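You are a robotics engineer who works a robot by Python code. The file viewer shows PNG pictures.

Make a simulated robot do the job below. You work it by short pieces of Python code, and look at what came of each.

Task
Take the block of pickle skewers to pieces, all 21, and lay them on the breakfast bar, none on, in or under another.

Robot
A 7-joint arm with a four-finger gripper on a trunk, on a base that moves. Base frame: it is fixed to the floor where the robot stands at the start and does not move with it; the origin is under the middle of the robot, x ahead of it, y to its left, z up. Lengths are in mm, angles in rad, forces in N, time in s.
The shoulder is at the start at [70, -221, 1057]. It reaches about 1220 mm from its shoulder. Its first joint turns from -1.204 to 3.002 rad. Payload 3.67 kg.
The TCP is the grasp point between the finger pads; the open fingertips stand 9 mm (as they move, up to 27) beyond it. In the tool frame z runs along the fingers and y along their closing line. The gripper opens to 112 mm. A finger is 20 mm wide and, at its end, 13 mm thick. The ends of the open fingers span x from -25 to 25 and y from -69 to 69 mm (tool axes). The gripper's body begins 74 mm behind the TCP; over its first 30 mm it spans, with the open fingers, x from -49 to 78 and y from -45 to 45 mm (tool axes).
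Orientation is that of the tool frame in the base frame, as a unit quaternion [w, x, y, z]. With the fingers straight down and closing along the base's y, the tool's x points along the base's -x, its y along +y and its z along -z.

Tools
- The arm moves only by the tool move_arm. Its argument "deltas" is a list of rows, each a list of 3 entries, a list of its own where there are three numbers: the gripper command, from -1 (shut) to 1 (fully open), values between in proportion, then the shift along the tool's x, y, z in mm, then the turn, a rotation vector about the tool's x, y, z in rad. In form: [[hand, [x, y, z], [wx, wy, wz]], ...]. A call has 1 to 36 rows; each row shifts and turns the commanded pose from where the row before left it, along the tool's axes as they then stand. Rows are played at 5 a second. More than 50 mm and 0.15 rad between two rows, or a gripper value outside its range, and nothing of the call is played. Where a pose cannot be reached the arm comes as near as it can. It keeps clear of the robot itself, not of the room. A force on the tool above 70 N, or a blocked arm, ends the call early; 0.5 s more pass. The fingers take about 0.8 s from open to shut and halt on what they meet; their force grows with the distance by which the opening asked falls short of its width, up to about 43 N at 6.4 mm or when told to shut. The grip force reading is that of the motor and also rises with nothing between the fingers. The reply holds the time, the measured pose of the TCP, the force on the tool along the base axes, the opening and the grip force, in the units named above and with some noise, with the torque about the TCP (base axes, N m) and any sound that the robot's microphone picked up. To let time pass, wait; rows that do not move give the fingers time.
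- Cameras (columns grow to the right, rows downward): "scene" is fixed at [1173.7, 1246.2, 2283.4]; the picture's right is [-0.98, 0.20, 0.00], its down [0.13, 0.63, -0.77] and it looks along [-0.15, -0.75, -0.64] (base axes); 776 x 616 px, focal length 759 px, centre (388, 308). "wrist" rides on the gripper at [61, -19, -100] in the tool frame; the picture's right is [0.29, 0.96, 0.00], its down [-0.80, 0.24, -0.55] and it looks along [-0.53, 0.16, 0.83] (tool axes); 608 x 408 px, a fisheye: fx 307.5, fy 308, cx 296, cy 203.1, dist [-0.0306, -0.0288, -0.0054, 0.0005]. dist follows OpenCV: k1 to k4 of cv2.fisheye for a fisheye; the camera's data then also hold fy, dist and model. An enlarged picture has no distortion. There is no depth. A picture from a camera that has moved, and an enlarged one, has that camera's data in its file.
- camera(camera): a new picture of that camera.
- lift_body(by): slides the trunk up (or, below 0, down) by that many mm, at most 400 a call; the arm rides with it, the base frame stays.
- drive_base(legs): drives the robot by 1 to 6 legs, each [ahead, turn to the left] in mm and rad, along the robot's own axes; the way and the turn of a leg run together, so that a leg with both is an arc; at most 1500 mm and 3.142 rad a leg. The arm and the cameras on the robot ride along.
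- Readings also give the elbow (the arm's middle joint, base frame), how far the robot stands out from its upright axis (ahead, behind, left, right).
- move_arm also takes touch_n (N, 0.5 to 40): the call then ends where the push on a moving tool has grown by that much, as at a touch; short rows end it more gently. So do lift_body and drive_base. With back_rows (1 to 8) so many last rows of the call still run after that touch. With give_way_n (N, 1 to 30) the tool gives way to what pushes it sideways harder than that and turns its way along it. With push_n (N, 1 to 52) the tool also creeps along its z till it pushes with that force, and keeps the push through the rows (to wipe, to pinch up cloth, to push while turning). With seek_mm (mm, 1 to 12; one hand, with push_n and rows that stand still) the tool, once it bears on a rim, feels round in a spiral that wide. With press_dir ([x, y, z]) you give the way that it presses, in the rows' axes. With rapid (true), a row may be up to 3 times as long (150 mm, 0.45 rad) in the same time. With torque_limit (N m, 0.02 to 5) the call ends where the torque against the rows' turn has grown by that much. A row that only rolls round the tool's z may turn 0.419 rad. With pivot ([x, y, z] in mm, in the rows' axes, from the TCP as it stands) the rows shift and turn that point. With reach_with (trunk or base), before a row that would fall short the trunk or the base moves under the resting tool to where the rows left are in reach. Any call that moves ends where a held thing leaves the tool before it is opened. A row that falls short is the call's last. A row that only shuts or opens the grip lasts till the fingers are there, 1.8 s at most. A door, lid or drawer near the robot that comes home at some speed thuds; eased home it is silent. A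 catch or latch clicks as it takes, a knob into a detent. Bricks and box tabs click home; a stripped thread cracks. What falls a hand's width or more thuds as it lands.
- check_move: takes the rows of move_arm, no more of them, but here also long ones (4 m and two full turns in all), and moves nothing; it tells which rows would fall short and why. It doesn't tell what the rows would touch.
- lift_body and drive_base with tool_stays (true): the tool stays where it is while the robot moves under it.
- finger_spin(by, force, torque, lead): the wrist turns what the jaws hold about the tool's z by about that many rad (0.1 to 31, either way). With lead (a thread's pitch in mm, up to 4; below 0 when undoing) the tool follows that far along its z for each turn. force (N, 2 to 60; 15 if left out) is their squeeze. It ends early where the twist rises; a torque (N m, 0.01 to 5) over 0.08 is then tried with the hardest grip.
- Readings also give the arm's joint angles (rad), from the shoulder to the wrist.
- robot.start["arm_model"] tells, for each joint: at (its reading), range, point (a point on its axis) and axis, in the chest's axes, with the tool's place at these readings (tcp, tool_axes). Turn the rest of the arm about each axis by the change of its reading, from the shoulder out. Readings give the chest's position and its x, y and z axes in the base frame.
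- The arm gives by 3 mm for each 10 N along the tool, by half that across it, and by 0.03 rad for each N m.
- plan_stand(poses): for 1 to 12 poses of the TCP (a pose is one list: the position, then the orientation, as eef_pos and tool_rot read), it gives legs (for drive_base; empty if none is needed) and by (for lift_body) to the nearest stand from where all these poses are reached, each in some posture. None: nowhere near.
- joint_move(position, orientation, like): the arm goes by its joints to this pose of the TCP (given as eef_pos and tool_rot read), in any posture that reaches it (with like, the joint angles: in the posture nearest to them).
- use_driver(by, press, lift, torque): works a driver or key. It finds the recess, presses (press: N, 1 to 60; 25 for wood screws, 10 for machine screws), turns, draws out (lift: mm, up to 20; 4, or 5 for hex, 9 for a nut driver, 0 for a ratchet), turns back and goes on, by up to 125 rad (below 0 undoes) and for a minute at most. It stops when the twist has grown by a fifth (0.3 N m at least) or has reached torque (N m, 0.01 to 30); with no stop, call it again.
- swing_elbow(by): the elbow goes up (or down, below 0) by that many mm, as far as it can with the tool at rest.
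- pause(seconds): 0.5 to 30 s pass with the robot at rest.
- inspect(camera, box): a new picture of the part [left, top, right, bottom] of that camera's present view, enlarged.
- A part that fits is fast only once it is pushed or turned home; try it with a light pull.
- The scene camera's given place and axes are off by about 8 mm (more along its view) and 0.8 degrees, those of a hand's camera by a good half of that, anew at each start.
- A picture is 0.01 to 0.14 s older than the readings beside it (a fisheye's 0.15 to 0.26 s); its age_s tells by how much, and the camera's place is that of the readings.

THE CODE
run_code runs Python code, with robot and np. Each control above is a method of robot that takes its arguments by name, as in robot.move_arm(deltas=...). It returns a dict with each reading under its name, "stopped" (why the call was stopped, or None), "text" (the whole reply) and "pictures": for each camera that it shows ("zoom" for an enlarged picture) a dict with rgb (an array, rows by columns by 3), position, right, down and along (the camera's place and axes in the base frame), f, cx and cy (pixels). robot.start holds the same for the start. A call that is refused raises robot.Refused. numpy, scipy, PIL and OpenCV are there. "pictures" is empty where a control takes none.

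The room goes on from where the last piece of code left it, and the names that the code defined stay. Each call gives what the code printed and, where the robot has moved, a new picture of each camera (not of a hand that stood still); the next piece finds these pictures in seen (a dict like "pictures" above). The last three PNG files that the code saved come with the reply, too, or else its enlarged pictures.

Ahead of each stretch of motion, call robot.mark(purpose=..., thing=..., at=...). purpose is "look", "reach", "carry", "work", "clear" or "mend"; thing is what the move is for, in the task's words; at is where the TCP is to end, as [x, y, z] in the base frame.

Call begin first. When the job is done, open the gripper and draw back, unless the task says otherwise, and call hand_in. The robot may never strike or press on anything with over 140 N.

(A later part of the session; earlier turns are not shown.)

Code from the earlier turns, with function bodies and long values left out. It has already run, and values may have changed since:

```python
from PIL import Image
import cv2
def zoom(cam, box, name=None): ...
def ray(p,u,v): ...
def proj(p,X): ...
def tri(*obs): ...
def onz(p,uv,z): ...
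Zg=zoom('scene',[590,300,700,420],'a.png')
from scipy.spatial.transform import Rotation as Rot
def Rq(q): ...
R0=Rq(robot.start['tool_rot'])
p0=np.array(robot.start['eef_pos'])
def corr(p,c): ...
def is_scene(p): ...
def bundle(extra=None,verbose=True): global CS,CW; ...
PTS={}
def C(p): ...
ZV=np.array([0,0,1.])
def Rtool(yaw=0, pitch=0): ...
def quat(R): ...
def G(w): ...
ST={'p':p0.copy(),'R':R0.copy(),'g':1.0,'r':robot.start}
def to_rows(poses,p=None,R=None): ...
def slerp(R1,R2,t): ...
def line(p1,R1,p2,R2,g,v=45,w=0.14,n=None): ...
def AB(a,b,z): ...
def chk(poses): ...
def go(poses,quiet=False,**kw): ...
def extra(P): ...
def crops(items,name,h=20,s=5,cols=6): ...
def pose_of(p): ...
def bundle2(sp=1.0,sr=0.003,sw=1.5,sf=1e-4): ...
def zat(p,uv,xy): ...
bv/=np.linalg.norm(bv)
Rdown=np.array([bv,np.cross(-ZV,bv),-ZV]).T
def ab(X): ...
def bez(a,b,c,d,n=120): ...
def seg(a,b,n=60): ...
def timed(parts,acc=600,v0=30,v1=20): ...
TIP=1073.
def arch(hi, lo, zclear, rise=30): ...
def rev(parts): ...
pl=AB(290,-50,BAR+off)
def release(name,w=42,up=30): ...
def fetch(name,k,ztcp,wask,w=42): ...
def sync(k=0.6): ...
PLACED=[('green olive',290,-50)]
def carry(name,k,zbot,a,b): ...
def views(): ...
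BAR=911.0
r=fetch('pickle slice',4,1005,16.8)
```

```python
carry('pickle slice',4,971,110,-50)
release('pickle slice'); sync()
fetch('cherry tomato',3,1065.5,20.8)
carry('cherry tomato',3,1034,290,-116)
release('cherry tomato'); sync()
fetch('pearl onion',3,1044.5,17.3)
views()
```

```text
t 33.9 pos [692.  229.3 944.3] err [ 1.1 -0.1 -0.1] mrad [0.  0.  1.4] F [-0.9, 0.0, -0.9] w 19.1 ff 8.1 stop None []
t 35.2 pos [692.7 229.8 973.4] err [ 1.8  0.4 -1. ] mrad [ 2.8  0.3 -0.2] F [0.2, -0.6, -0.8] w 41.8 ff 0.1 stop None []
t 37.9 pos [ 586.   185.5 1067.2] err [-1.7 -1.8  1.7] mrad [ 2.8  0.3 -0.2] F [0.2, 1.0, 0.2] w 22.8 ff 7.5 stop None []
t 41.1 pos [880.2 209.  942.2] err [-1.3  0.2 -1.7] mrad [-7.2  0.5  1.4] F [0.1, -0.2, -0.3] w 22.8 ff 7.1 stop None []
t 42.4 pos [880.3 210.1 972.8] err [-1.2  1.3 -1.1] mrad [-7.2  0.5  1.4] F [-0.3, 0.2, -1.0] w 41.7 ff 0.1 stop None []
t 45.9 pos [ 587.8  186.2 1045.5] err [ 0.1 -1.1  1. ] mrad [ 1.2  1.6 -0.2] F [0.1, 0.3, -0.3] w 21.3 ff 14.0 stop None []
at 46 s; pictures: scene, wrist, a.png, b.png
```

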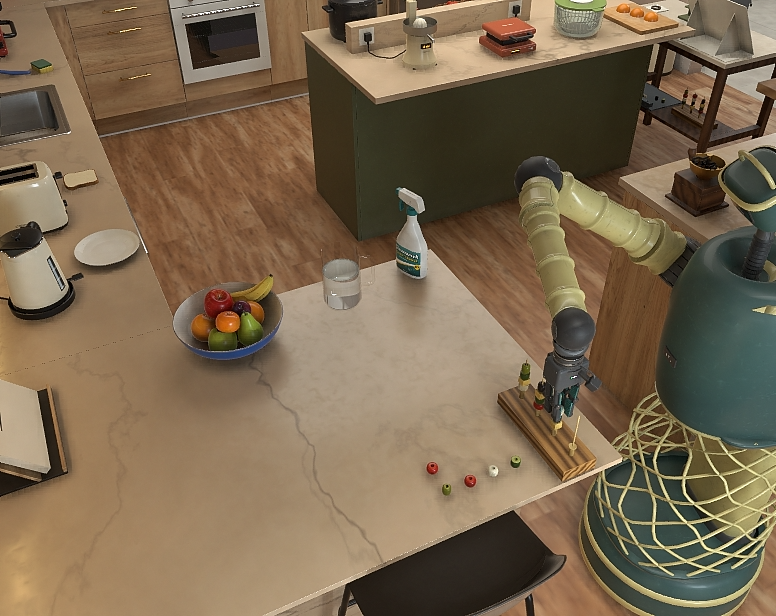

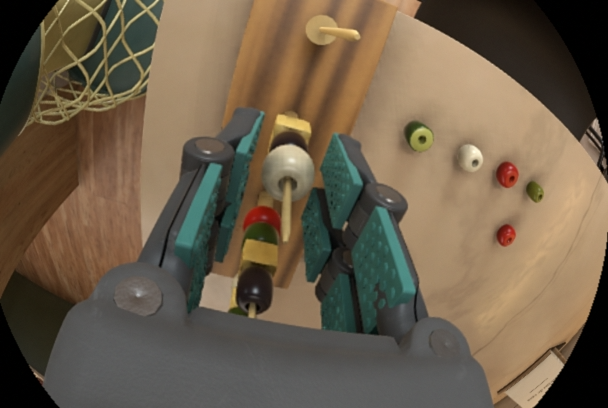

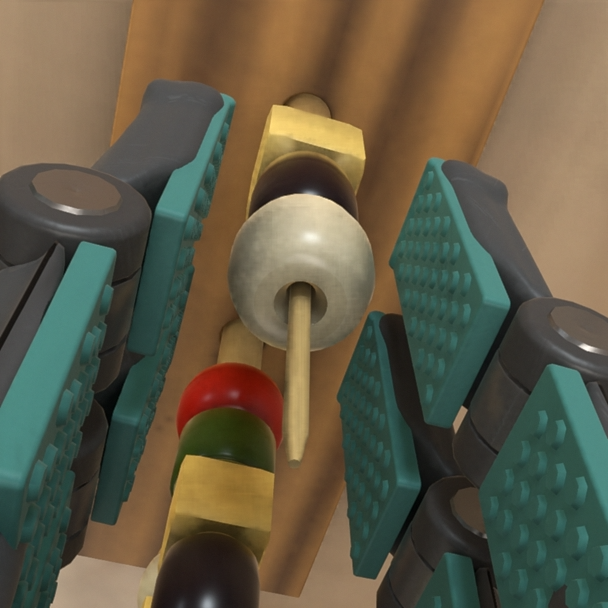

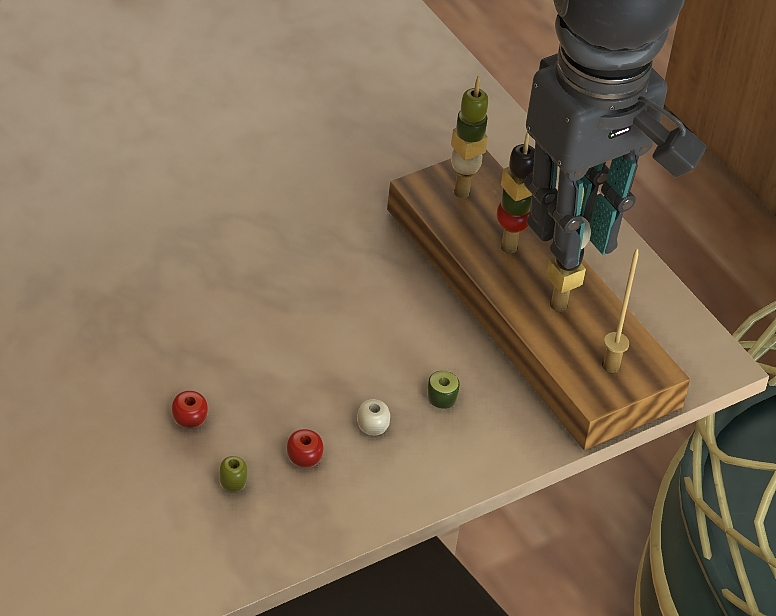

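```python
carry('pearl onion',3,1013,230,-116)
release('pearl onion'); sync(0.5)
fetch('black olive',3,1021.5,14)
carry('black olive',3,990,170,-116)
release('black olive'); sync(0.5)
Z6=zoom('scene',[530,385,600,465])
im=Z6['rgb'].copy()
for k in (3,4):
    for z in (1073,990,971,943.5):
        T=PTS['t%d'%k].copy();T[2]=z;u,v=proj(C(Z6),T);cv2.drawMarker(im,(int(u),int(v)),(0,0,255),cv2.MARKER_CROSS,10,1)
Image.fromarray(im).save('a.png')
```

```text
t 49.0 pos [822.6 193.7 944.8] err [-0.7 -0.6  1.6] mrad [ 3.2 -2.5 -0.2] F [0.4, -0.7, -0.4] w 19.9 ff 12.1 stop None []
t 50.7 pos [825.1 194.7 974.2] err [1.8 0.4 1. ] mrad [ 3.2 -2.5 -0.2] F [-0.5, -0.7, 0.8] w 41.9 ff 0.0 stop None []
t 53.9 pos [ 587.4  190.3 1020.1] err [-0.3  3.  -1.4] mrad [-4.4  0.9 -0.2] F [0.4, 0.0, 0.3] w 15.9 ff 6.4 stop None []
t 57.1 pos [765.6 177.1 941.6] err [ 0.5 -2.7  0.8] mrad [-1.2 -1.6 -0.2] F [-0.6, 0.0, -0.1] w 15.9 ff 6.0 stop None []
t 58.4 pos [765.3 178.3 972. ] err [ 0.2 -1.5  1.2] mrad [-1.2 -1.6 -0.2] F [-0.4, -0.8, 0.5] w 42.6 ff 0.1 stop None []
at 58 s; pictures: scene, wrist, a.png
```

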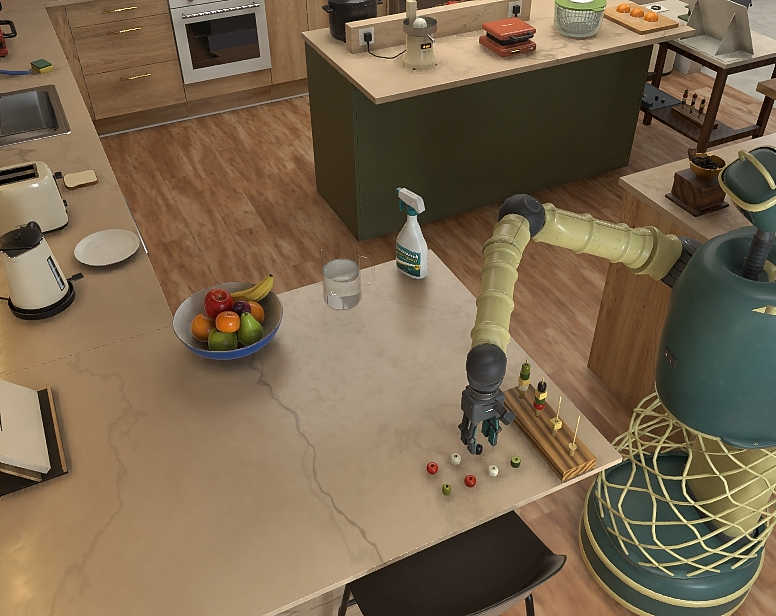

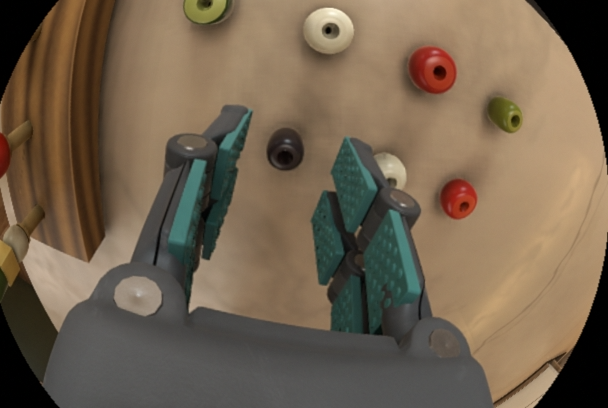

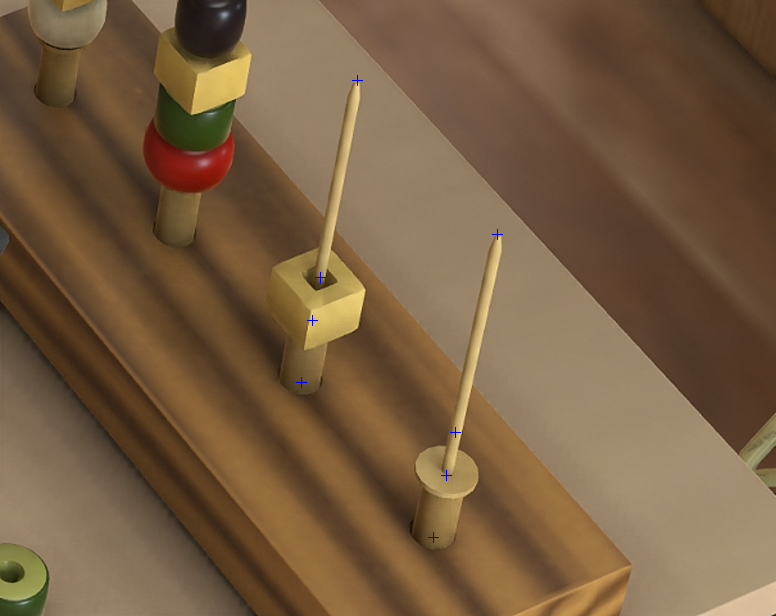

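```python
sync.__defaults__=(0.15,)
fetch('cheese cube',3,1005.5,17)
carry('cheese cube',3,971,110,-116)
release('cheese cube'); sync()
fetch('black olive',2,1060.5,13.2)
views()
```

```text
t 61.9 pos [ 586.8  184.7 1004. ] err [-0.9 -2.6 -1.5] mrad [-1.6  1.2  2.6] F [-0.3, -0.2, -0.1] w 20.2 ff 15.0 stop None []
t 65.3 pos [707.4 165.2 945.1] err [ 0.5 -0.1  1.4] mrad [-1.6  1.2  2.6] F [0.1, -0.3, 0.3] w 20.2 ff 14.1 stop None []
t 66.6 pos [707.1 164.9 975.3] err [ 0.2 -0.4  1.6] mrad [-1.6  1.2  2.6] F [0.8, -0.6, 0.0] w 42.2 ff 0.1 stop None []
t 69.2 pos [ 602.   121.4 1060.4] err [-1.6 -2.1 -0.1] mrad [0.  0.  1.4] F [0.3, 0.4, 0.3] w 16.0 ff 10.8 stop None []
at 69 s; pictures: scene, wrist, a.png, b.png
```

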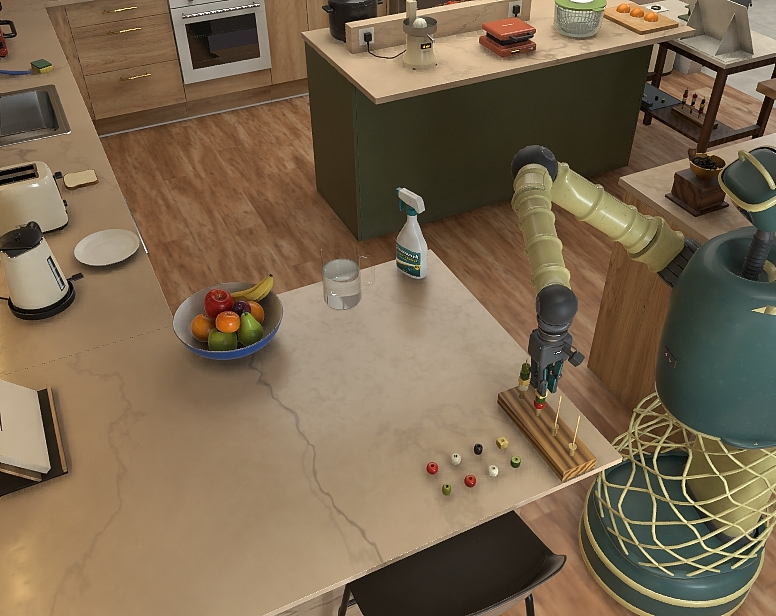

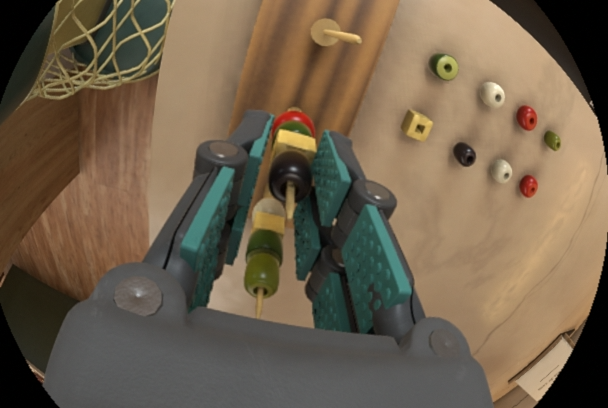

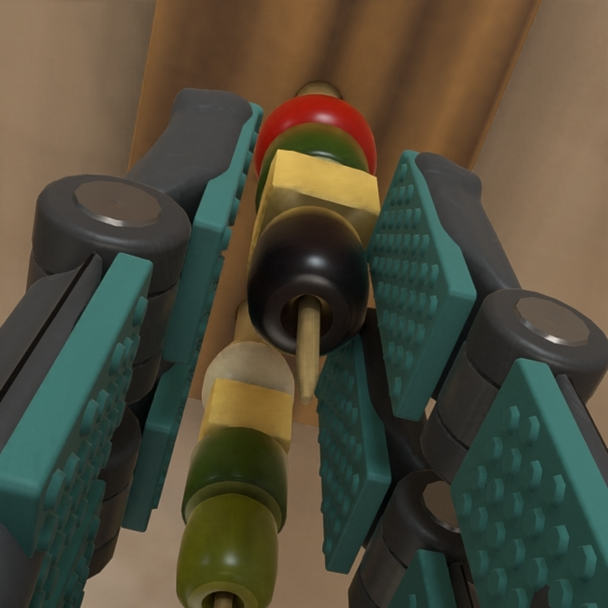

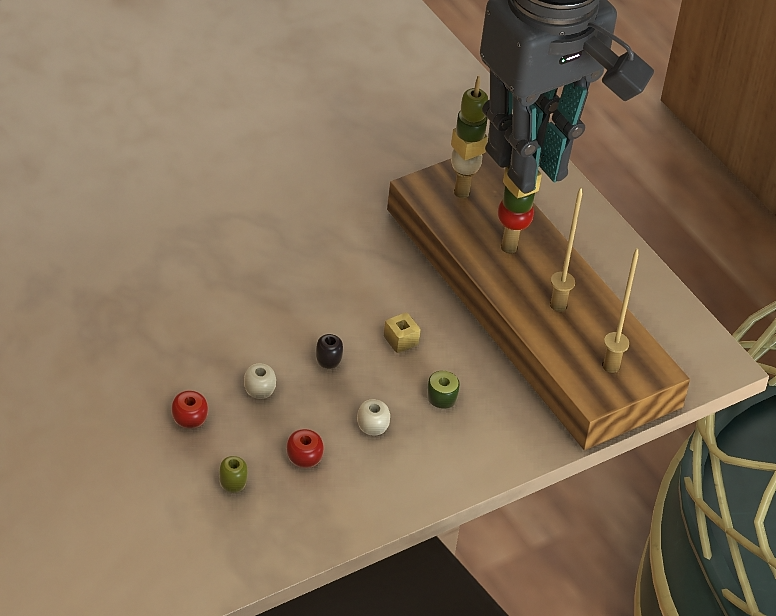

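```python
sync.__defaults__=(0.4,)
carry('black olive',2,1029,290,-182)
release('black olive'); sync()
fetch('cheese cube',2,1042,17.5)
carry('cheese cube',2,1010.5,230,-182)
release('cheese cube'); sync()
fetch('pickle slice',2,1023.5,16.3)
carry('pickle slice',2,992,170,-182)
release('pickle slice'); sync()
fetch('cherry tomato',2,1003,20.3)
views()
```

```text
t 72.5 pos [898.  144.2 942.5] err [ 0.5 -0.6  0.4] mrad [0.  0.  1.4] F [0.4, -0.8, 0.5] w 16.0 ff 11.5 stop None []
t 73.8 pos [897.5 144.  970.5] err [ 0.  -0.8 -1.6] mrad [2.8 0.3 1.4] F [0.3, 0.1, -0.3] w 42.0 ff 0.2 stop None []
t 77.2 pos [ 604.   123.4 1042.3] err [ 0.4 -0.1  0.3] mrad [-0.3  2.8  1.4] F [0.5, 0.3, 0.8] w 19.8 ff 8.8 stop None []
t 80.5 pos [837.4 130.8 942.6] err [-1.8  0.5  0.1] mrad [-0.3  2.8  1.4] F [0.5, -0.3, 0.3] w 19.8 ff 9.0 stop None []
t 81.8 pos [838.  130.8 972.6] err [-1.2  0.5  0.1] mrad [-0.3  2.8  1.4] F [0.5, -0.3, -0.7] w 41.9 ff 0.0 stop None []
t 85.1 pos [ 604.5  125.  1023. ] err [ 0.9  1.5 -0.5] mrad [ 0.   0.  -0.2] F [-0.9, 0.1, 0.1] w 18.3 ff 8.6 stop None []
t 88.5 pos [781.4 115.4 942.5] err [ 0.4 -0.4  0.8] mrad [ 0.   0.  -0.2] F [0.1, -0.3, -0.4] w 18.3 ff 8.6 stop None []
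t 89.9 pos [780.2 115.6 971.1] err [-0.8 -0.2 -0.6] mrad [ 0.   0.  -0.2] F [0.3, 0.1, -0.8] w 41.8 ff 0.1 stop None []
t 93.1 pos [ 604.3  122.8 1002.9] err [ 0.7 -0.7 -0.1] mrad [-1.2 -1.6 -0.2] F [0.0, -0.5, -0.9] w 22.5 ff 7.7 stop None []
at 93 s; pictures: scene, wrist, a.png, b.png
```

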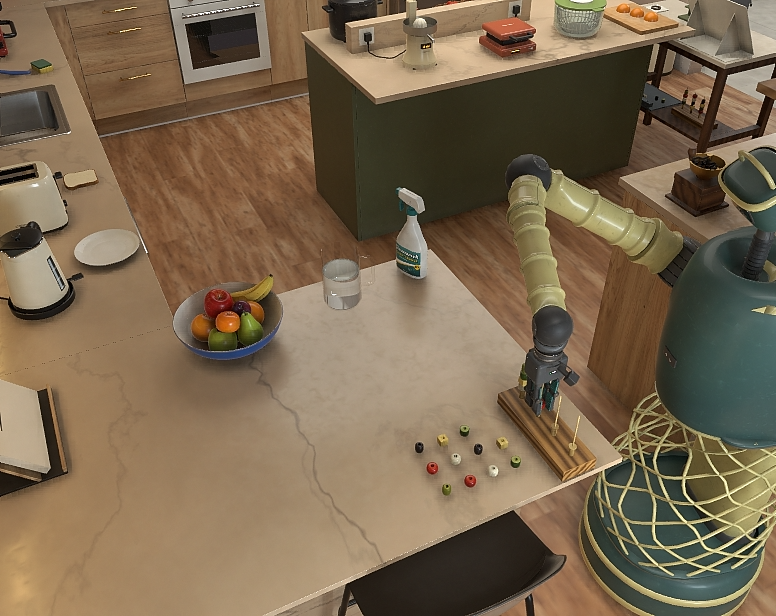

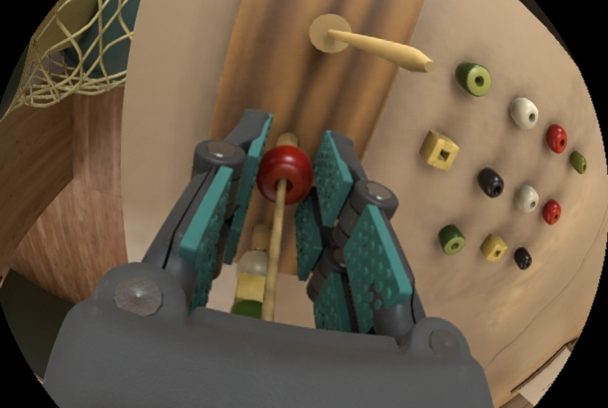

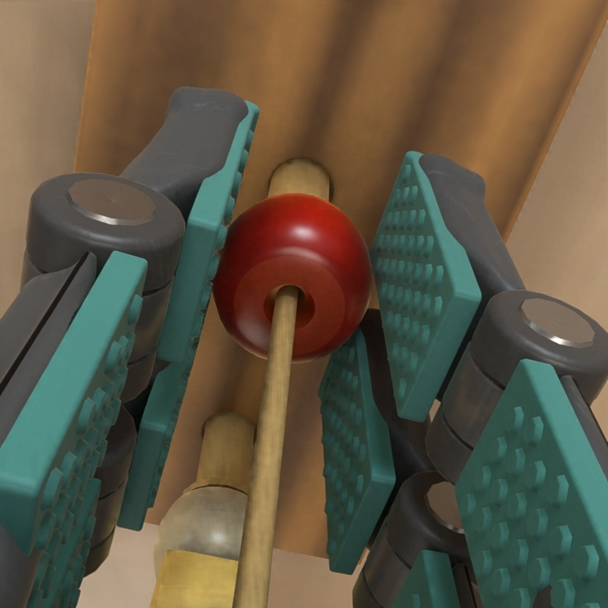

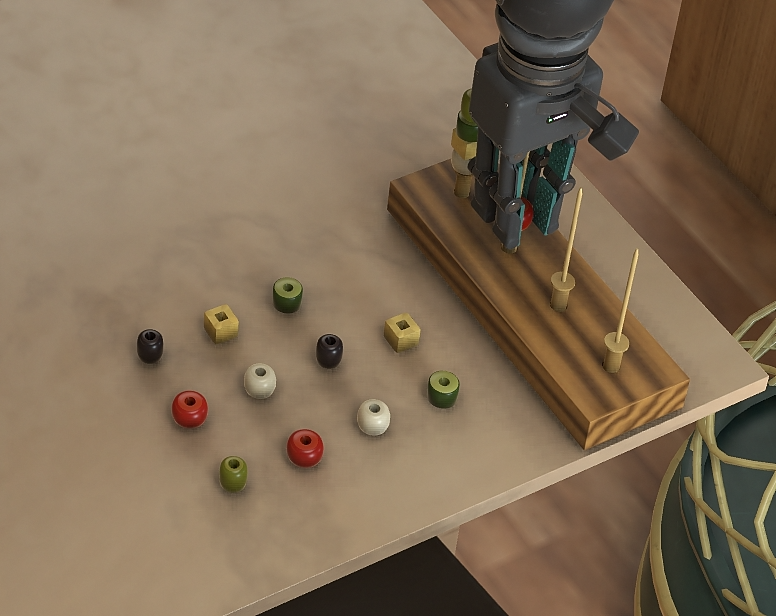

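```python
carry('cherry tomato',2,971,110,-182)
release('cherry tomato'); sync()
fetch('green olive',1,1062,13.5)
carry('green olive',1,1030.5,290,-248)
release('green olive'); sync()
fetch('pickle slice',1,1043,16.0)
carry('pickle slice',1,1011.5,230,-248)
release('pickle slice'); sync()
fetch('cheese cube',1,1024,17.5)
carry('cheese cube',1,992.5,170,-248)
release('cheese cube'); sync()
fetch('pearl onion',1,1003,17.3)
views()
```

```text
t 96.4 pos [722.8 103.1 941.9] err [-0.   1.8 -0.7] mrad [-1.2 -1.6 -0.2] F [-1.2, 0.0, 0.8] w 22.5 ff 7.3 stop None []
t 97.7 pos [723.5 100.9 973.5] err [ 0.7 -0.4  0.9] mrad [ 1.9 -4.  -1.4] F [-0.4, 0.7, -0.6] w 42.0 ff 0.1 stop None []
t 100.6 pos [ 619.8   58.9 1061.2] err [-0.  -0.7 -0.8] mrad [ 1.9 -4.  -1.4] F [0.2, -0.3, -0.5] w 16.1 ff 11.4 stop None []
t 103.8 pos [912.6  81.6 942. ] err [-0.8  0.9  0.6] mrad [-0.3  2.8 -0.2] F [0.1, -0.2, -1.3] w 16.1 ff 10.6 stop None []
t 105.1 pos [913.3  80.7 971.3] err [-0.1 -0.  -0.1] mrad [-0.3  2.8 -0.2] F [-0.5, 0.9, 0.3] w 42.2 ff 0.1 stop None []
t 109.0 pos [ 619.7   61.2 1044.1] err [-0.1  1.6  1.1] mrad [-0.3  2.8 -0.2] F [0.3, 0.3, 1.9] w 18.4 ff 11.6 stop None []
t 112.1 pos [855.1  65.7 944.9] err [-0.1 -0.5  1.6] mrad [-2.5 -3.2 -0.2] F [0.8, 0.0, -0.5] w 18.4 ff 11.1 stop None []
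t 113.7 pos [856.   66.2 972.5] err [ 0.8 -0.  -0.8] mrad [ 0.   0.  -0.2] F [0.4, -0.1, -0.4] w 42.0 ff 0.1 stop None []
t 117.5 pos [ 620.9   59.2 1023.3] err [ 1.1 -0.4 -0.7] mrad [ 0.   0.  -0.2] F [-0.7, 0.1, 0.2] w 19.6 ff 11.5 stop None []
t 120.7 pos [797.3  49.7 941.2] err [ 0.3 -2.  -0.3] mrad [ 0.   0.  -0.2] F [0.1, 0.1, 0.4] w 19.6 ff 11.3 stop None []
t 122.0 pos [797.4  50.7 970.9] err [ 0.4 -1.  -0.6] mrad [ 0.   0.  -0.2] F [-0.1, 0.1, -0.1] w 42.1 ff 0.0 stop None []
t 125.2 pos [ 617.3   59.7 1003.9] err [-2.5  0.1  0.9] mrad [-1.2 -1.6 -0.2] F [0.0, -0.1, 0.0] w 19.9 ff 9.9 stop None []
at 125 s; pictures: scene, wrist, a.png, b.png
```

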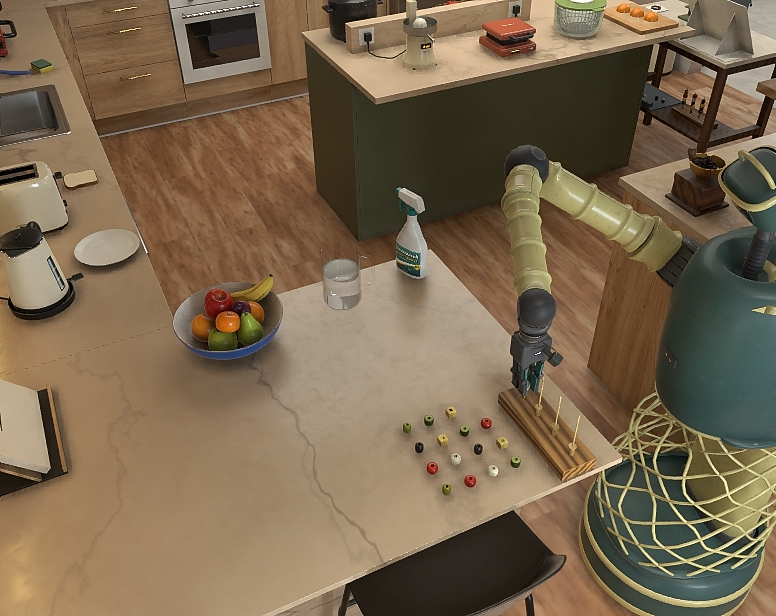

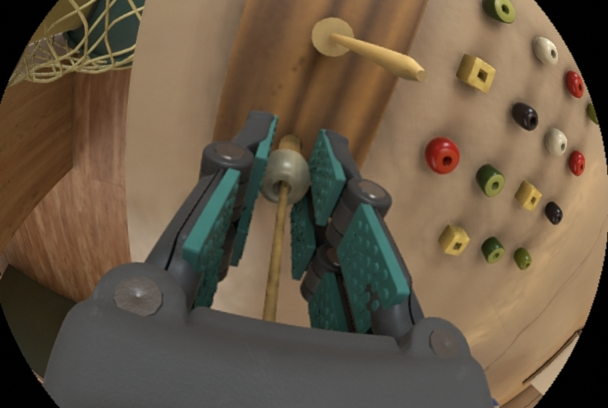

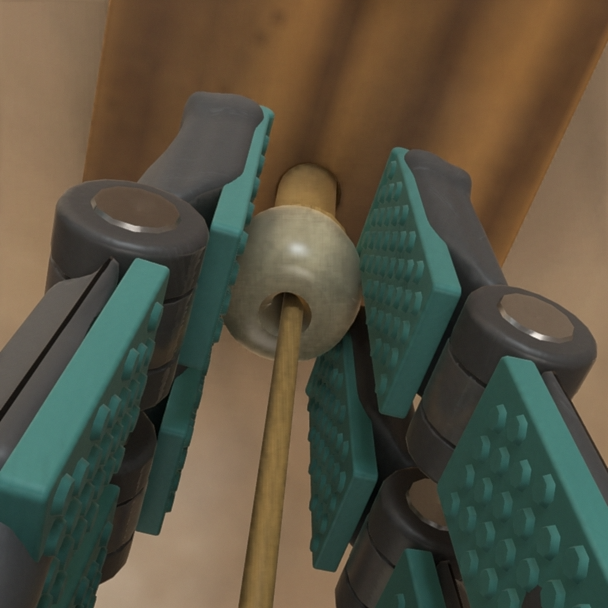

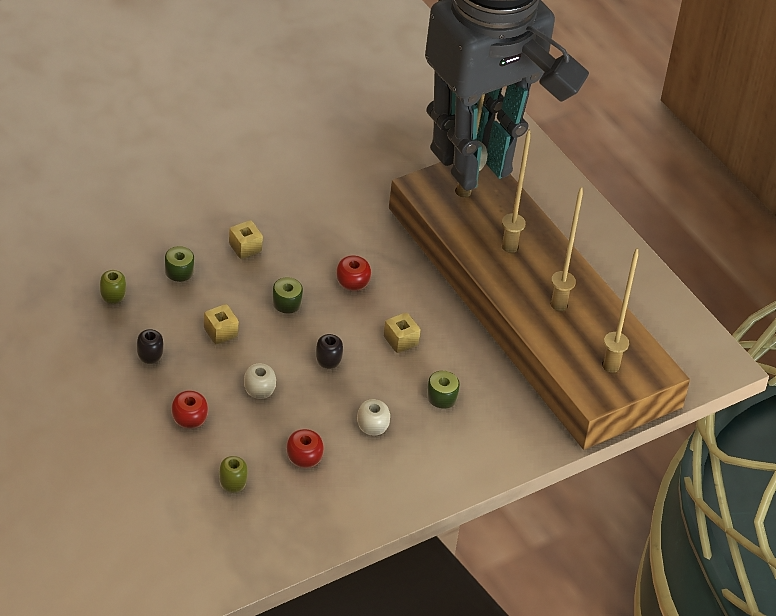

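```python
carry('pearl onion',1,971,110,-248)
r=release('pearl onion'); sync()
print(r['text'])
Z7=zoom('scene',[495,352,605,470])
im=Z7['rgb'].copy()
for k in (1,2,3,4):
    for z in (1073,971,943.5):
        T=PTS['t%d'%k].copy();T[2]=z;u,v=proj(C(Z7),T);cv2.drawMarker(im,(int(u),int(v)),(0,0,255),cv2.MARKER_CROSS,10,1)
for n in ('b++','b+-','b-+','b--'):
    u,v=proj(C(Z7),PTS[n]);cv2.drawMarker(im,(int(u),int(v)),(0,0,255),cv2.MARKER_CROSS,10,1)
Image.fromarray(im).save('a.png')
S=C(seen['scene'])
for n,uv in (('spray',(412,273)),('glass',(343,300)),('bowl',(230,345)),('corner',(432,249))): print(n,ab(onz(S,uv,BAR)))
t=zat(Z6,(446,473),PTS['t4'])[1]
print('collar',np.linalg.norm(ray(Z6,415,470)[1]-ray(Z6,479,474)[1])*t,'handle',np.linalg.norm(ray(Z6,417,510)[1]-ray(Z6,459,514)[1])*t,'stick',np.linalg.norm(ray(Z6,467,340)[1]-ray(Z6,482,342)[1])*t)
```

```text
t 128.6 pos [739.5  37.3 944.4] err [0.8 0.1 0.8] mrad [ 0.   0.  -0.2] F [1.1, 0.3, -0.5] w 19.8 ff 11.3 stop None []
t 129.8 pos [739.   37.1 974.7] err [ 0.3 -0.1  1.1] mrad [ 0.   0.  -0.2] F [-0.3, -0.4, 0.3] w 42.1 ff 0.1 stop None []
time_s: 129.8
eef_pos: [739.0, 37.1, 974.7]
tool_rot: [0.0, 0.616, 0.788, 0.0]
contact_force: [-0.3, -0.4, 0.3]
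wrist_torque: [0.02, 0.01, -0.01]
grip_width: 42.1
finger_force: 0.1
joint angles: [2.033, 0.386, 1.227, 1.656, 1.988, 1.391, -0.654]
elbow: [519.0, -383.7, 1267.4]
joints allow a turn about the tool's z of: [4.189, -2.443]
trunk travel left (down, up): [-505.0, 335.0]
robot x, y, heading: [-3.2, -1.7, -0.002]
stands out: [796.0, 280.0, 300.0, 473.0]
chest position: [0.3, -0.4, 1058.2]
chest axes: [[1.0, 0.0, 0.0], [0.0, 1.0, 0.0003], [0.0, -0.0003, 1.0]]
spray [ -12.4 -804.6  911. ]
glass [ 224.8 -779.   911. ]
bowl [ 574.3 -738.3  911. ]
corner [-125.9 -888.   911. ]
collar 17.932086101177205 handle 11.776233446908485 stick 4.227756826509642
at 130 s; pictures: scene, wrist, a.png
```

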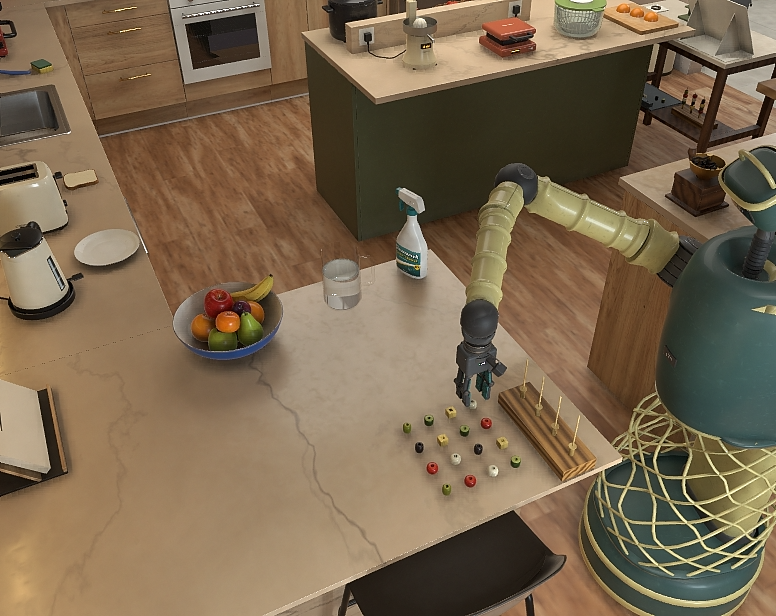

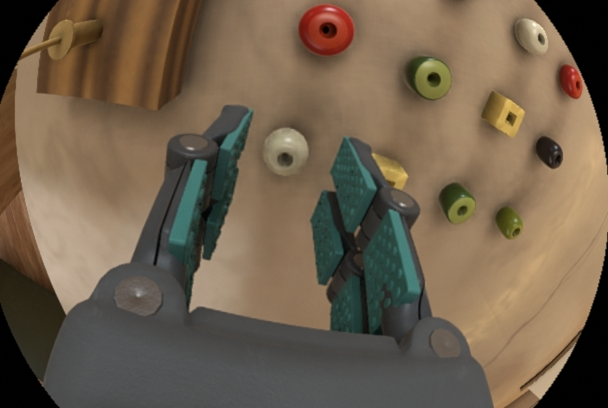

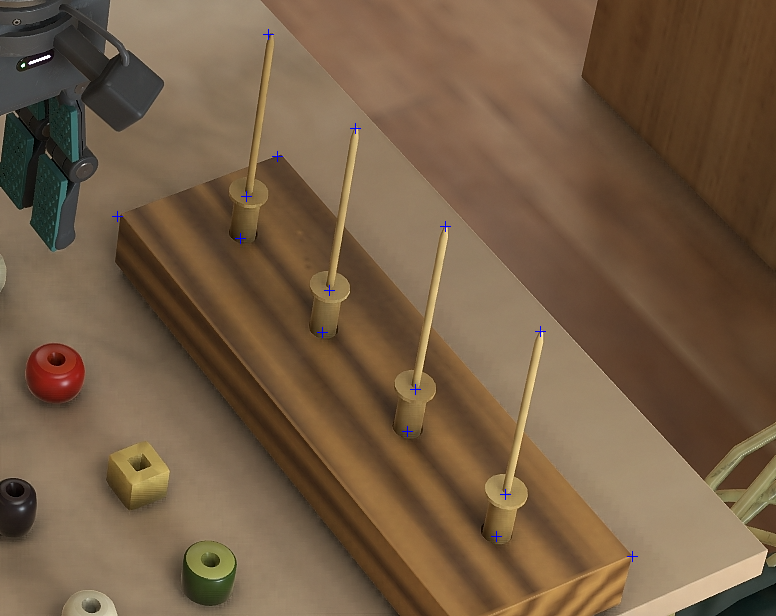

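```python
print('side counter corner',onz(S,(619,180),BAR),'grinder',onz(S,(697,203),BAR),'spray',onz(S,(412,273),BAR), zat(seen['scene'],(408,190),onz(S,(412,273),BAR))[0])
# how far the box on the tool's -x side stands out
im=Zg['rgb'].copy()
for x in (-49,-60):
  for y in (-18,18):
    for z in (-100,-135):
        u,v=proj(C(Zg),p0+R0@[x,y,z]);cv2.drawMarker(im,(int(u),int(v)),(255,0,0) if x==-49 else (0,255,0),cv2.MARKER_CROSS,10,1)
Image.fromarray(im).save('a.png')
PITCH=86; ZG=1020; Rg=Rtool(0,PITCH)
def ease(t): return t*t*(3-2*t)
def trap(n,ramp=2):
    w=np.minimum(1,np.minimum(np.arange(1,n+1),np.arange(n,0,-1))/(ramp+.5)); return np.cumsum(w)/w.sum()
def bz(a,b,c,d,t): return (1-t)**3*a+3*(1-t)**2*t*b+3*(1-t)*t**2*c+t**3*d
def grasp_pose(k):
    T=PTS['t%d'%k].copy();T[2]=ZG; return T-Rg[:,2]*20
def along(X,f):
    s=np.r_[0,np.cumsum(np.linalg.norm(np.diff(X,axis=0),axis=1))]
    return np.array([np.interp(f*s[-1],s,X[:,j]) for j in range(3)]).T
def reach_skewer(k,w=34,stop=0):
    T=grasp_pose(k)-bv*stop; p=ST['p']; pre=grasp_pose(k)-bv*35
    c=AB(0,min(ab(pre)[1]-45,-250),ZG+12)
    X=np.vstack([bez(p,p+ZV*55,c,pre),seg(pre,T)])
    n=15; f=trap(n,3); Xs=along(X,f); fr=np.r_[trap(13),1,1]
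    return [(x,Rtool(0,PITCH*t),G(w)) for x,t in zip(Xs,fr)]
P=reach_skewer(1)
for (x,R,g),row in zip(P,to_rows(P)): print(ab(x),round(np.linalg.norm(row[1])),round(np.linalg.norm(row[2]),3),'cam',ab(x+R@[78,-35,-80]),'low',ab(x+R@[-25,0,27]),ab(x+R@[-55,0,-74]))
chk(P)
```

```text
side counter corner [ -87.8 -904.5  911. ] grinder [-276.5 -701.8  911. ] spray [ 754.4 -532.5  911. ] 1198.687556762822
[ 109.9 -248.2  978.3] 4 0.053 cam [  74.9 -174.5 1062.2] low [ 109.9 -271.7  950. ] [ 109.9 -307.  1049.3]
[ 108.  -249.   986.4] 8 0.105 cam [  73.  -184.5 1077.7] low [ 108.  -269.4  955.8] [ 108.  -314.9 1050.9]
[ 102.  -251.5  997.2] 13 0.132 cam [  67.  -199.6 1096.2] low [ 102.  -267.7  964.2] [ 102.  -325.3 1052.4]
[  91.7 -255.5 1007. ] 15 0.132 cam [  56.7 -217.1 1111.9] low [  91.7 -267.3  972.1] [  91.7 -336.  1052. ]
[  79.6 -259.9 1014.1] 15 0.132 cam [  44.6 -235.5 1123.1] low [  79.6 -267.   978. ] [  79.6 -345.6 1048.2]
[  66.4 -264.1 1019.2] 15 0.132 cam [  31.4 -254.3 1130.5] low [  66.4 -266.4  982.5] [  66.4 -353.5 1041.8]
[  52.5 -267.8 1022.9] 15 0.132 cam [  17.5 -272.6 1134.5] low [  52.5 -265.2  986.2] [  52.5 -359.3 1033.5]
[  38.2 -270.5 1025.2] 15 0.132 cam [   3.2 -289.9 1135.2] low [  38.2 -263.1  989.2] [  38.2 -362.6 1023.7]
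[  23.5 -271.4 1026.2] 15 0.132 cam [ -11.5 -305.1 1132.8] low [  23.5 -259.4  991.5] [  23.5 -362.6 1012.6]
[   9.2 -268.4 1025.5] 15 0.132 cam [ -25.8 -315.8 1126.7] low [   9.2 -251.9  992.6] [   9.2 -357.  1000.1]
[   0.5 -257.4 1022.6] 14 0.132 cam [ -34.5 -317.7 1116.6] low [   0.5 -236.8  992.1] [   0.5 -341.9  985.7]
[  -0.  -242.8 1021.4] 15 0.105 cam [ -35.  -312.7 1108.6] low [  -0.  -219.1  993.3] [  -0.  -323.   975.8]
[  -0.  -230.2 1021.4] 13 0.053 cam [ -35.  -304.5 1104.8] low [   0.  -205.   994.6] [  -0.  -307.8  971.7]
[   0.  -221.7 1021.4] 8 0.0 cam [ -35.  -296.1 1104.8] low [   0.  -196.5  994.6] [   0.  -299.4  971.7]
[  -0.  -217.5 1021.4] 4 0.0 cam [ -35.  -291.9 1104.8] low [   0.  -192.3  994.6] [   0.  -295.2  971.7]
every row is in reach
at 130 s; pictures: scene, wrist, a.png
```

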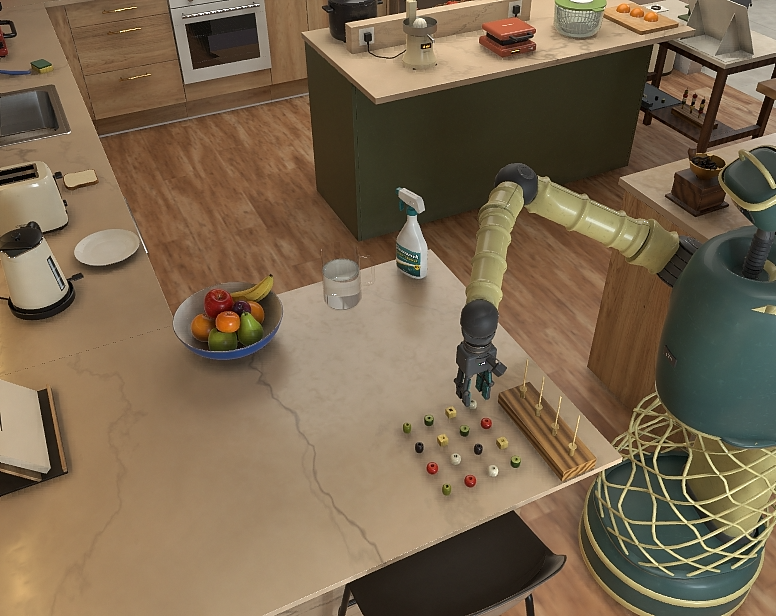

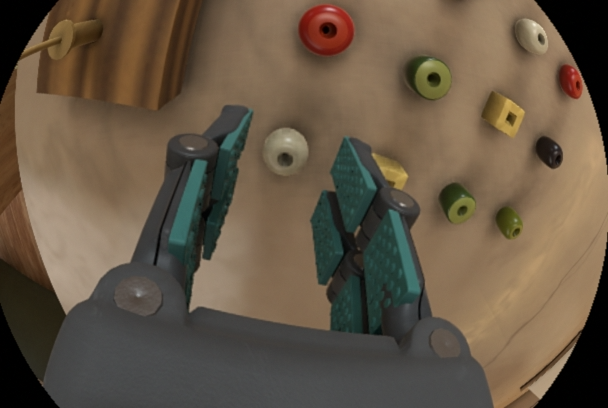

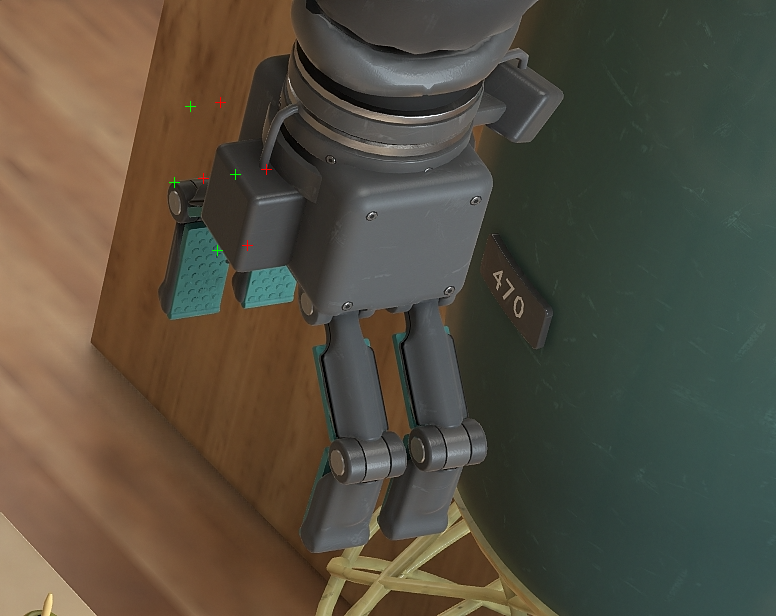

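```python
def grasp_pose(k):
    T=PTS['t%d'%k].copy();T[2]=ZG; return T-Rg[:,2]*19.5
robot.mark(purpose='reach',thing='skewer',at=grasp_pose(1).tolist())
r=go(reach_skewer(1)); print(r['text'])
W8=zoom('wrist',[205,15,385,300],'a.png'); Z8=zoom('scene',[455,310,605,450],'b.png')
```

```text
t 133.4 pos [ 625.4   40.1 1019.9] err [ 0.9 -0.6 -1.5] mrad [ 1.4 -1.2  2.8] F [0.2, -0.1, 0.4] w 33.9 ff 0.1 stop None []
time_s: 133.4
eef_pos: [625.4, 40.1, 1019.9]
tool_rot: [-0.538, 0.449, 0.577, 0.42]
contact_force: [0.2, -0.1, 0.4]
wrist_torque: [-0.01, 0.0, -0.01]
grip_width: 33.9
finger_force: 0.1
joint angles: [1.206, 0.81, 1.984, 1.979, 2.621, 0.773, -1.168]
elbow: [429.8, -573.4, 933.5]
joints allow a turn about the tool's z of: [4.363, -2.094]
trunk travel left (down, up): [-505.0, 335.0]
robot x, y, heading: [-3.2, -1.7, -0.002]
stands out: [747.0, 280.0, 300.0, 666.0]
chest position: [0.5, -0.5, 1057.7]
chest axes: [[1.0, 0.0, -0.0003], [0.0, 1.0, 0.0004], [0.0003, -0.0004, 1.0]]
at 133 s; pictures: scene, wrist, a.png, b.png
```

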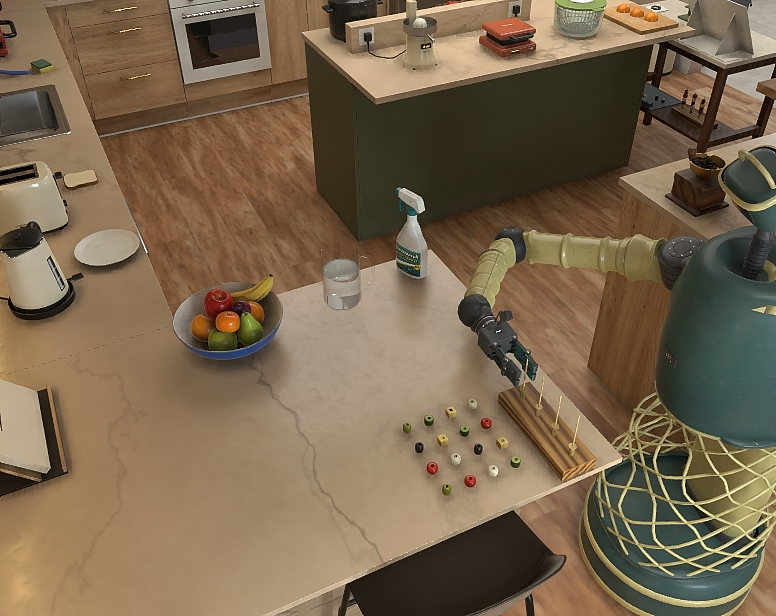

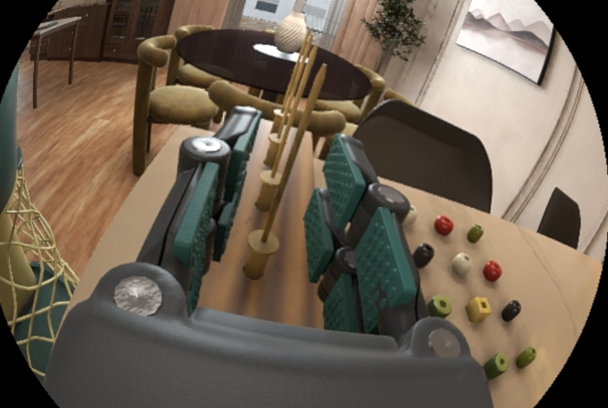

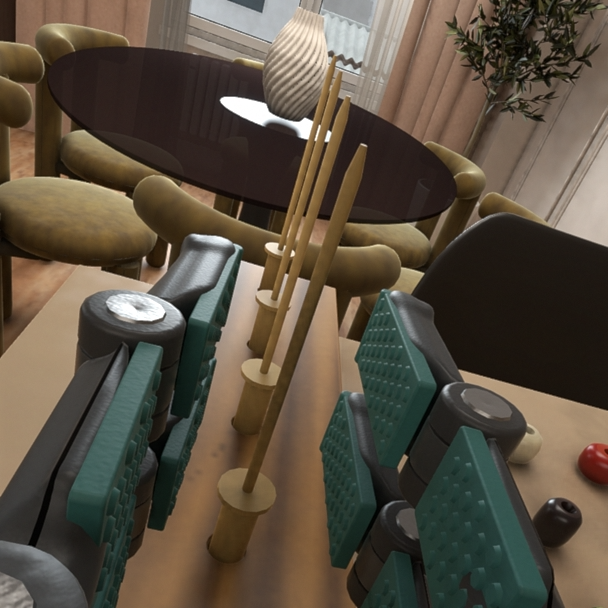

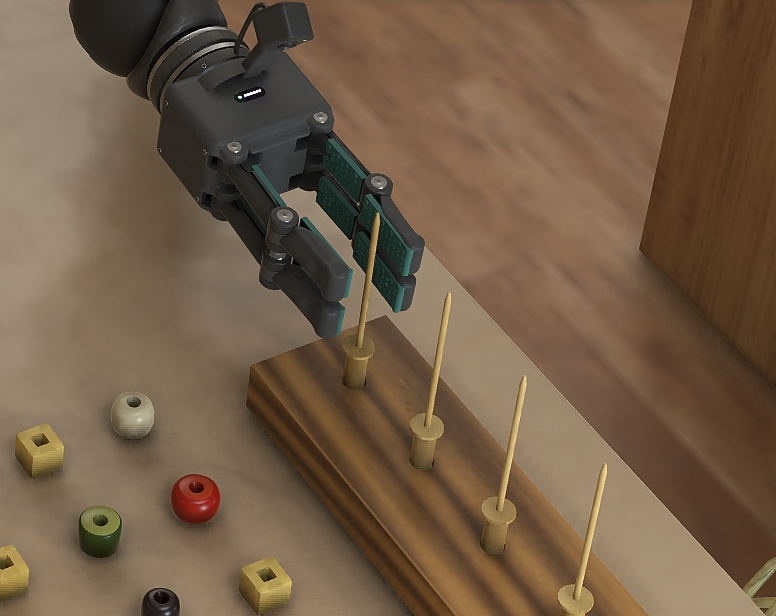

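```python
AM=robot.start['arm_model']
def fk(q,chest):
    R=np.eye(3);t=np.zeros(3);pts=[];axs=[]
    for i in range(7):
        P_=R@np.array(AM['point'][i])+t;A_=R@np.array(AM['axis'][i]);A_/=np.linalg.norm(A_);pts.append(P_+chest);axs.append(A_)
        D=Rot.from_rotvec(A_*(q[i]-AM['at'][i])).as_matrix();R=D@R;t=D@(t-P_)+P_
    return R@np.array(AM['tcp'])+t+chest,R@np.array(AM['tool_axes']).T,np.array(pts),np.array(axs)
def sim(q,poses,chest,W=np.ones(7)):
    q=np.array(q,float);out=[]
    for x,R,g in poses:
        for _ in range(12):
            p,Q,pts,axs=fk(q,chest)
            J=np.vstack([np.cross(axs,p-pts).T/300,axs.T]);e=np.r_[(x-p)/300,Rot.from_matrix(R@Q.T).as_rotvec()]
            q=q+0.5*W*(np.linalg.pinv(J*W)@e)
        out.append((q.copy(),fk(q,chest)[2]))
    return out
ch=np.array(r['chest position'])
o=sim([2.033,0.386,1.227,1.656,1.988,1.391,-0.654],P,ch)
print(o[-1][0].round(2).tolist(),o[-1][1][3]); print(fk(r['joint angles'],ch)[0],fk(r['joint angles'],ch)[2])
pm=np.array(r['eef_pos']);Rm=Rq(r['tool_rot'])
for n,a,b in (('tip1',(363,145),(377,213)),('col1',(247,490),(359,346)),('tip2',(348,97),(449,293)),('col2',(262,372),(427,426)),('tip3',(339,72),(524,377)),('tip4',(334,57),(604,465))):
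    X,e=tri((C(W8),a),(C(Z8),b));print(n,ab(X),e,Rm.T@(X-pm))
for a,b in (((243,248),(408,278)),((383,288),(347,299)),((330,568),(339,335))):
    X,e=tri((C(W8),a),(C(Z8),b));print('pad',e,Rm.T@(X-pm))
```

```text
[1.34, 0.84, 1.82, 1.98, 2.78, 0.73, -1.3] [ 435.3 -586.1  980.7]
[ 625.5   39.9 1021.4] [[  70.3 -136.6 1057.8]
 [  70.3 -222.  1057.8]
 [ 170.8 -335.  1019.5]
 [ 433.2 -575.5  935.1]
 [ 534.2 -457.5  963.2]
 [ 679.2 -174.4 1036.7]
 [ 665.9 -121.2 1032.9]]
tip1 [   0.9 -197.9 1072.6] [2.0, 2.0] [54.   0.4 16.2]
col1 [   0.7 -197.7  974. ] [1.7, 1.7] [-44.4  -0.1  23.2]
tip2 [   0.8 -131.8 1072.1] [1.6, 1.6] [58.   0.4 82.3]
col2 [   0.2 -132.3  973.1] [0.9, 0.9] [-40.8  -0.4  88.6]
tip3 [   0.3  -66.4 1071.4] [0.8, 0.8] [ 61.8   0.1 147.5]
tip4 [  -0.3   -1.  1070.9] [0.5, 0.5] [ 65.8  -0.3 212.8]
pad [1.5, 1.5] [ 19.4 -15.   37. ]
pad [1.8, 1.8] [19.8 22.9 36.7]
pad [13.0, 13.0] [-44.3  16.1   7.2]
at 133 s; pictures: none, as the robot has not moved
```

```python
sync()
T=grasp_pose(1)
r=go([(ST['p'],ST['R'],-1.0)])
assert r['grip_width']>1.0
robot.mark(purpose='work',thing='skewer',at=(T+ZV*130).tolist())
r=robot.lift_body(by=130,touch_n=4); print(r['text'])
ST['r']=r; ST['p']=np.array(r['eef_pos'])
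Z9=zoom('scene',[455,270,625,450],'b.png'); W9=zoom('wrist',[205,15,385,330],'a.png')
```

```text
t 134.2 pos [ 625.7   39.6 1019.7] err [ 0.8 -0.9 -1.1] mrad [ 0.9 -0.7  1.7] F [-0.3, 0.8, 0.1] w 3.5 ff 39.4 stop None []
time_s: 142.8
eef_pos: [626.5, 39.0, 1150.0]
tool_rot: [-0.538, 0.449, 0.577, 0.42]
contact_force: [-1.0, 0.2, 0.5]
wrist_torque: [0.04, 0.0, 0.02]
grip_width: 3.5
finger_force: 39.5
joint angles: [1.201, 0.812, 1.988, 1.979, 2.62, 0.775, -1.169]
elbow: [430.6, -575.8, 1064.6]
trunk travel left (down, up): [-635.0, 205.0]
robot x, y, heading: [-3.2, -1.7, -0.002]
stands out: [747.0, 280.0, 300.0, 666.0]
chest position: [0.6, -1.0, 1188.7]
chest axes: [[1.0, 0.0, -0.0004], [0.0, 1.0, 0.0006], [0.0004, -0.0006, 1.0]]
at 143 s; pictures: scene, wrist, b.png, a.png
```

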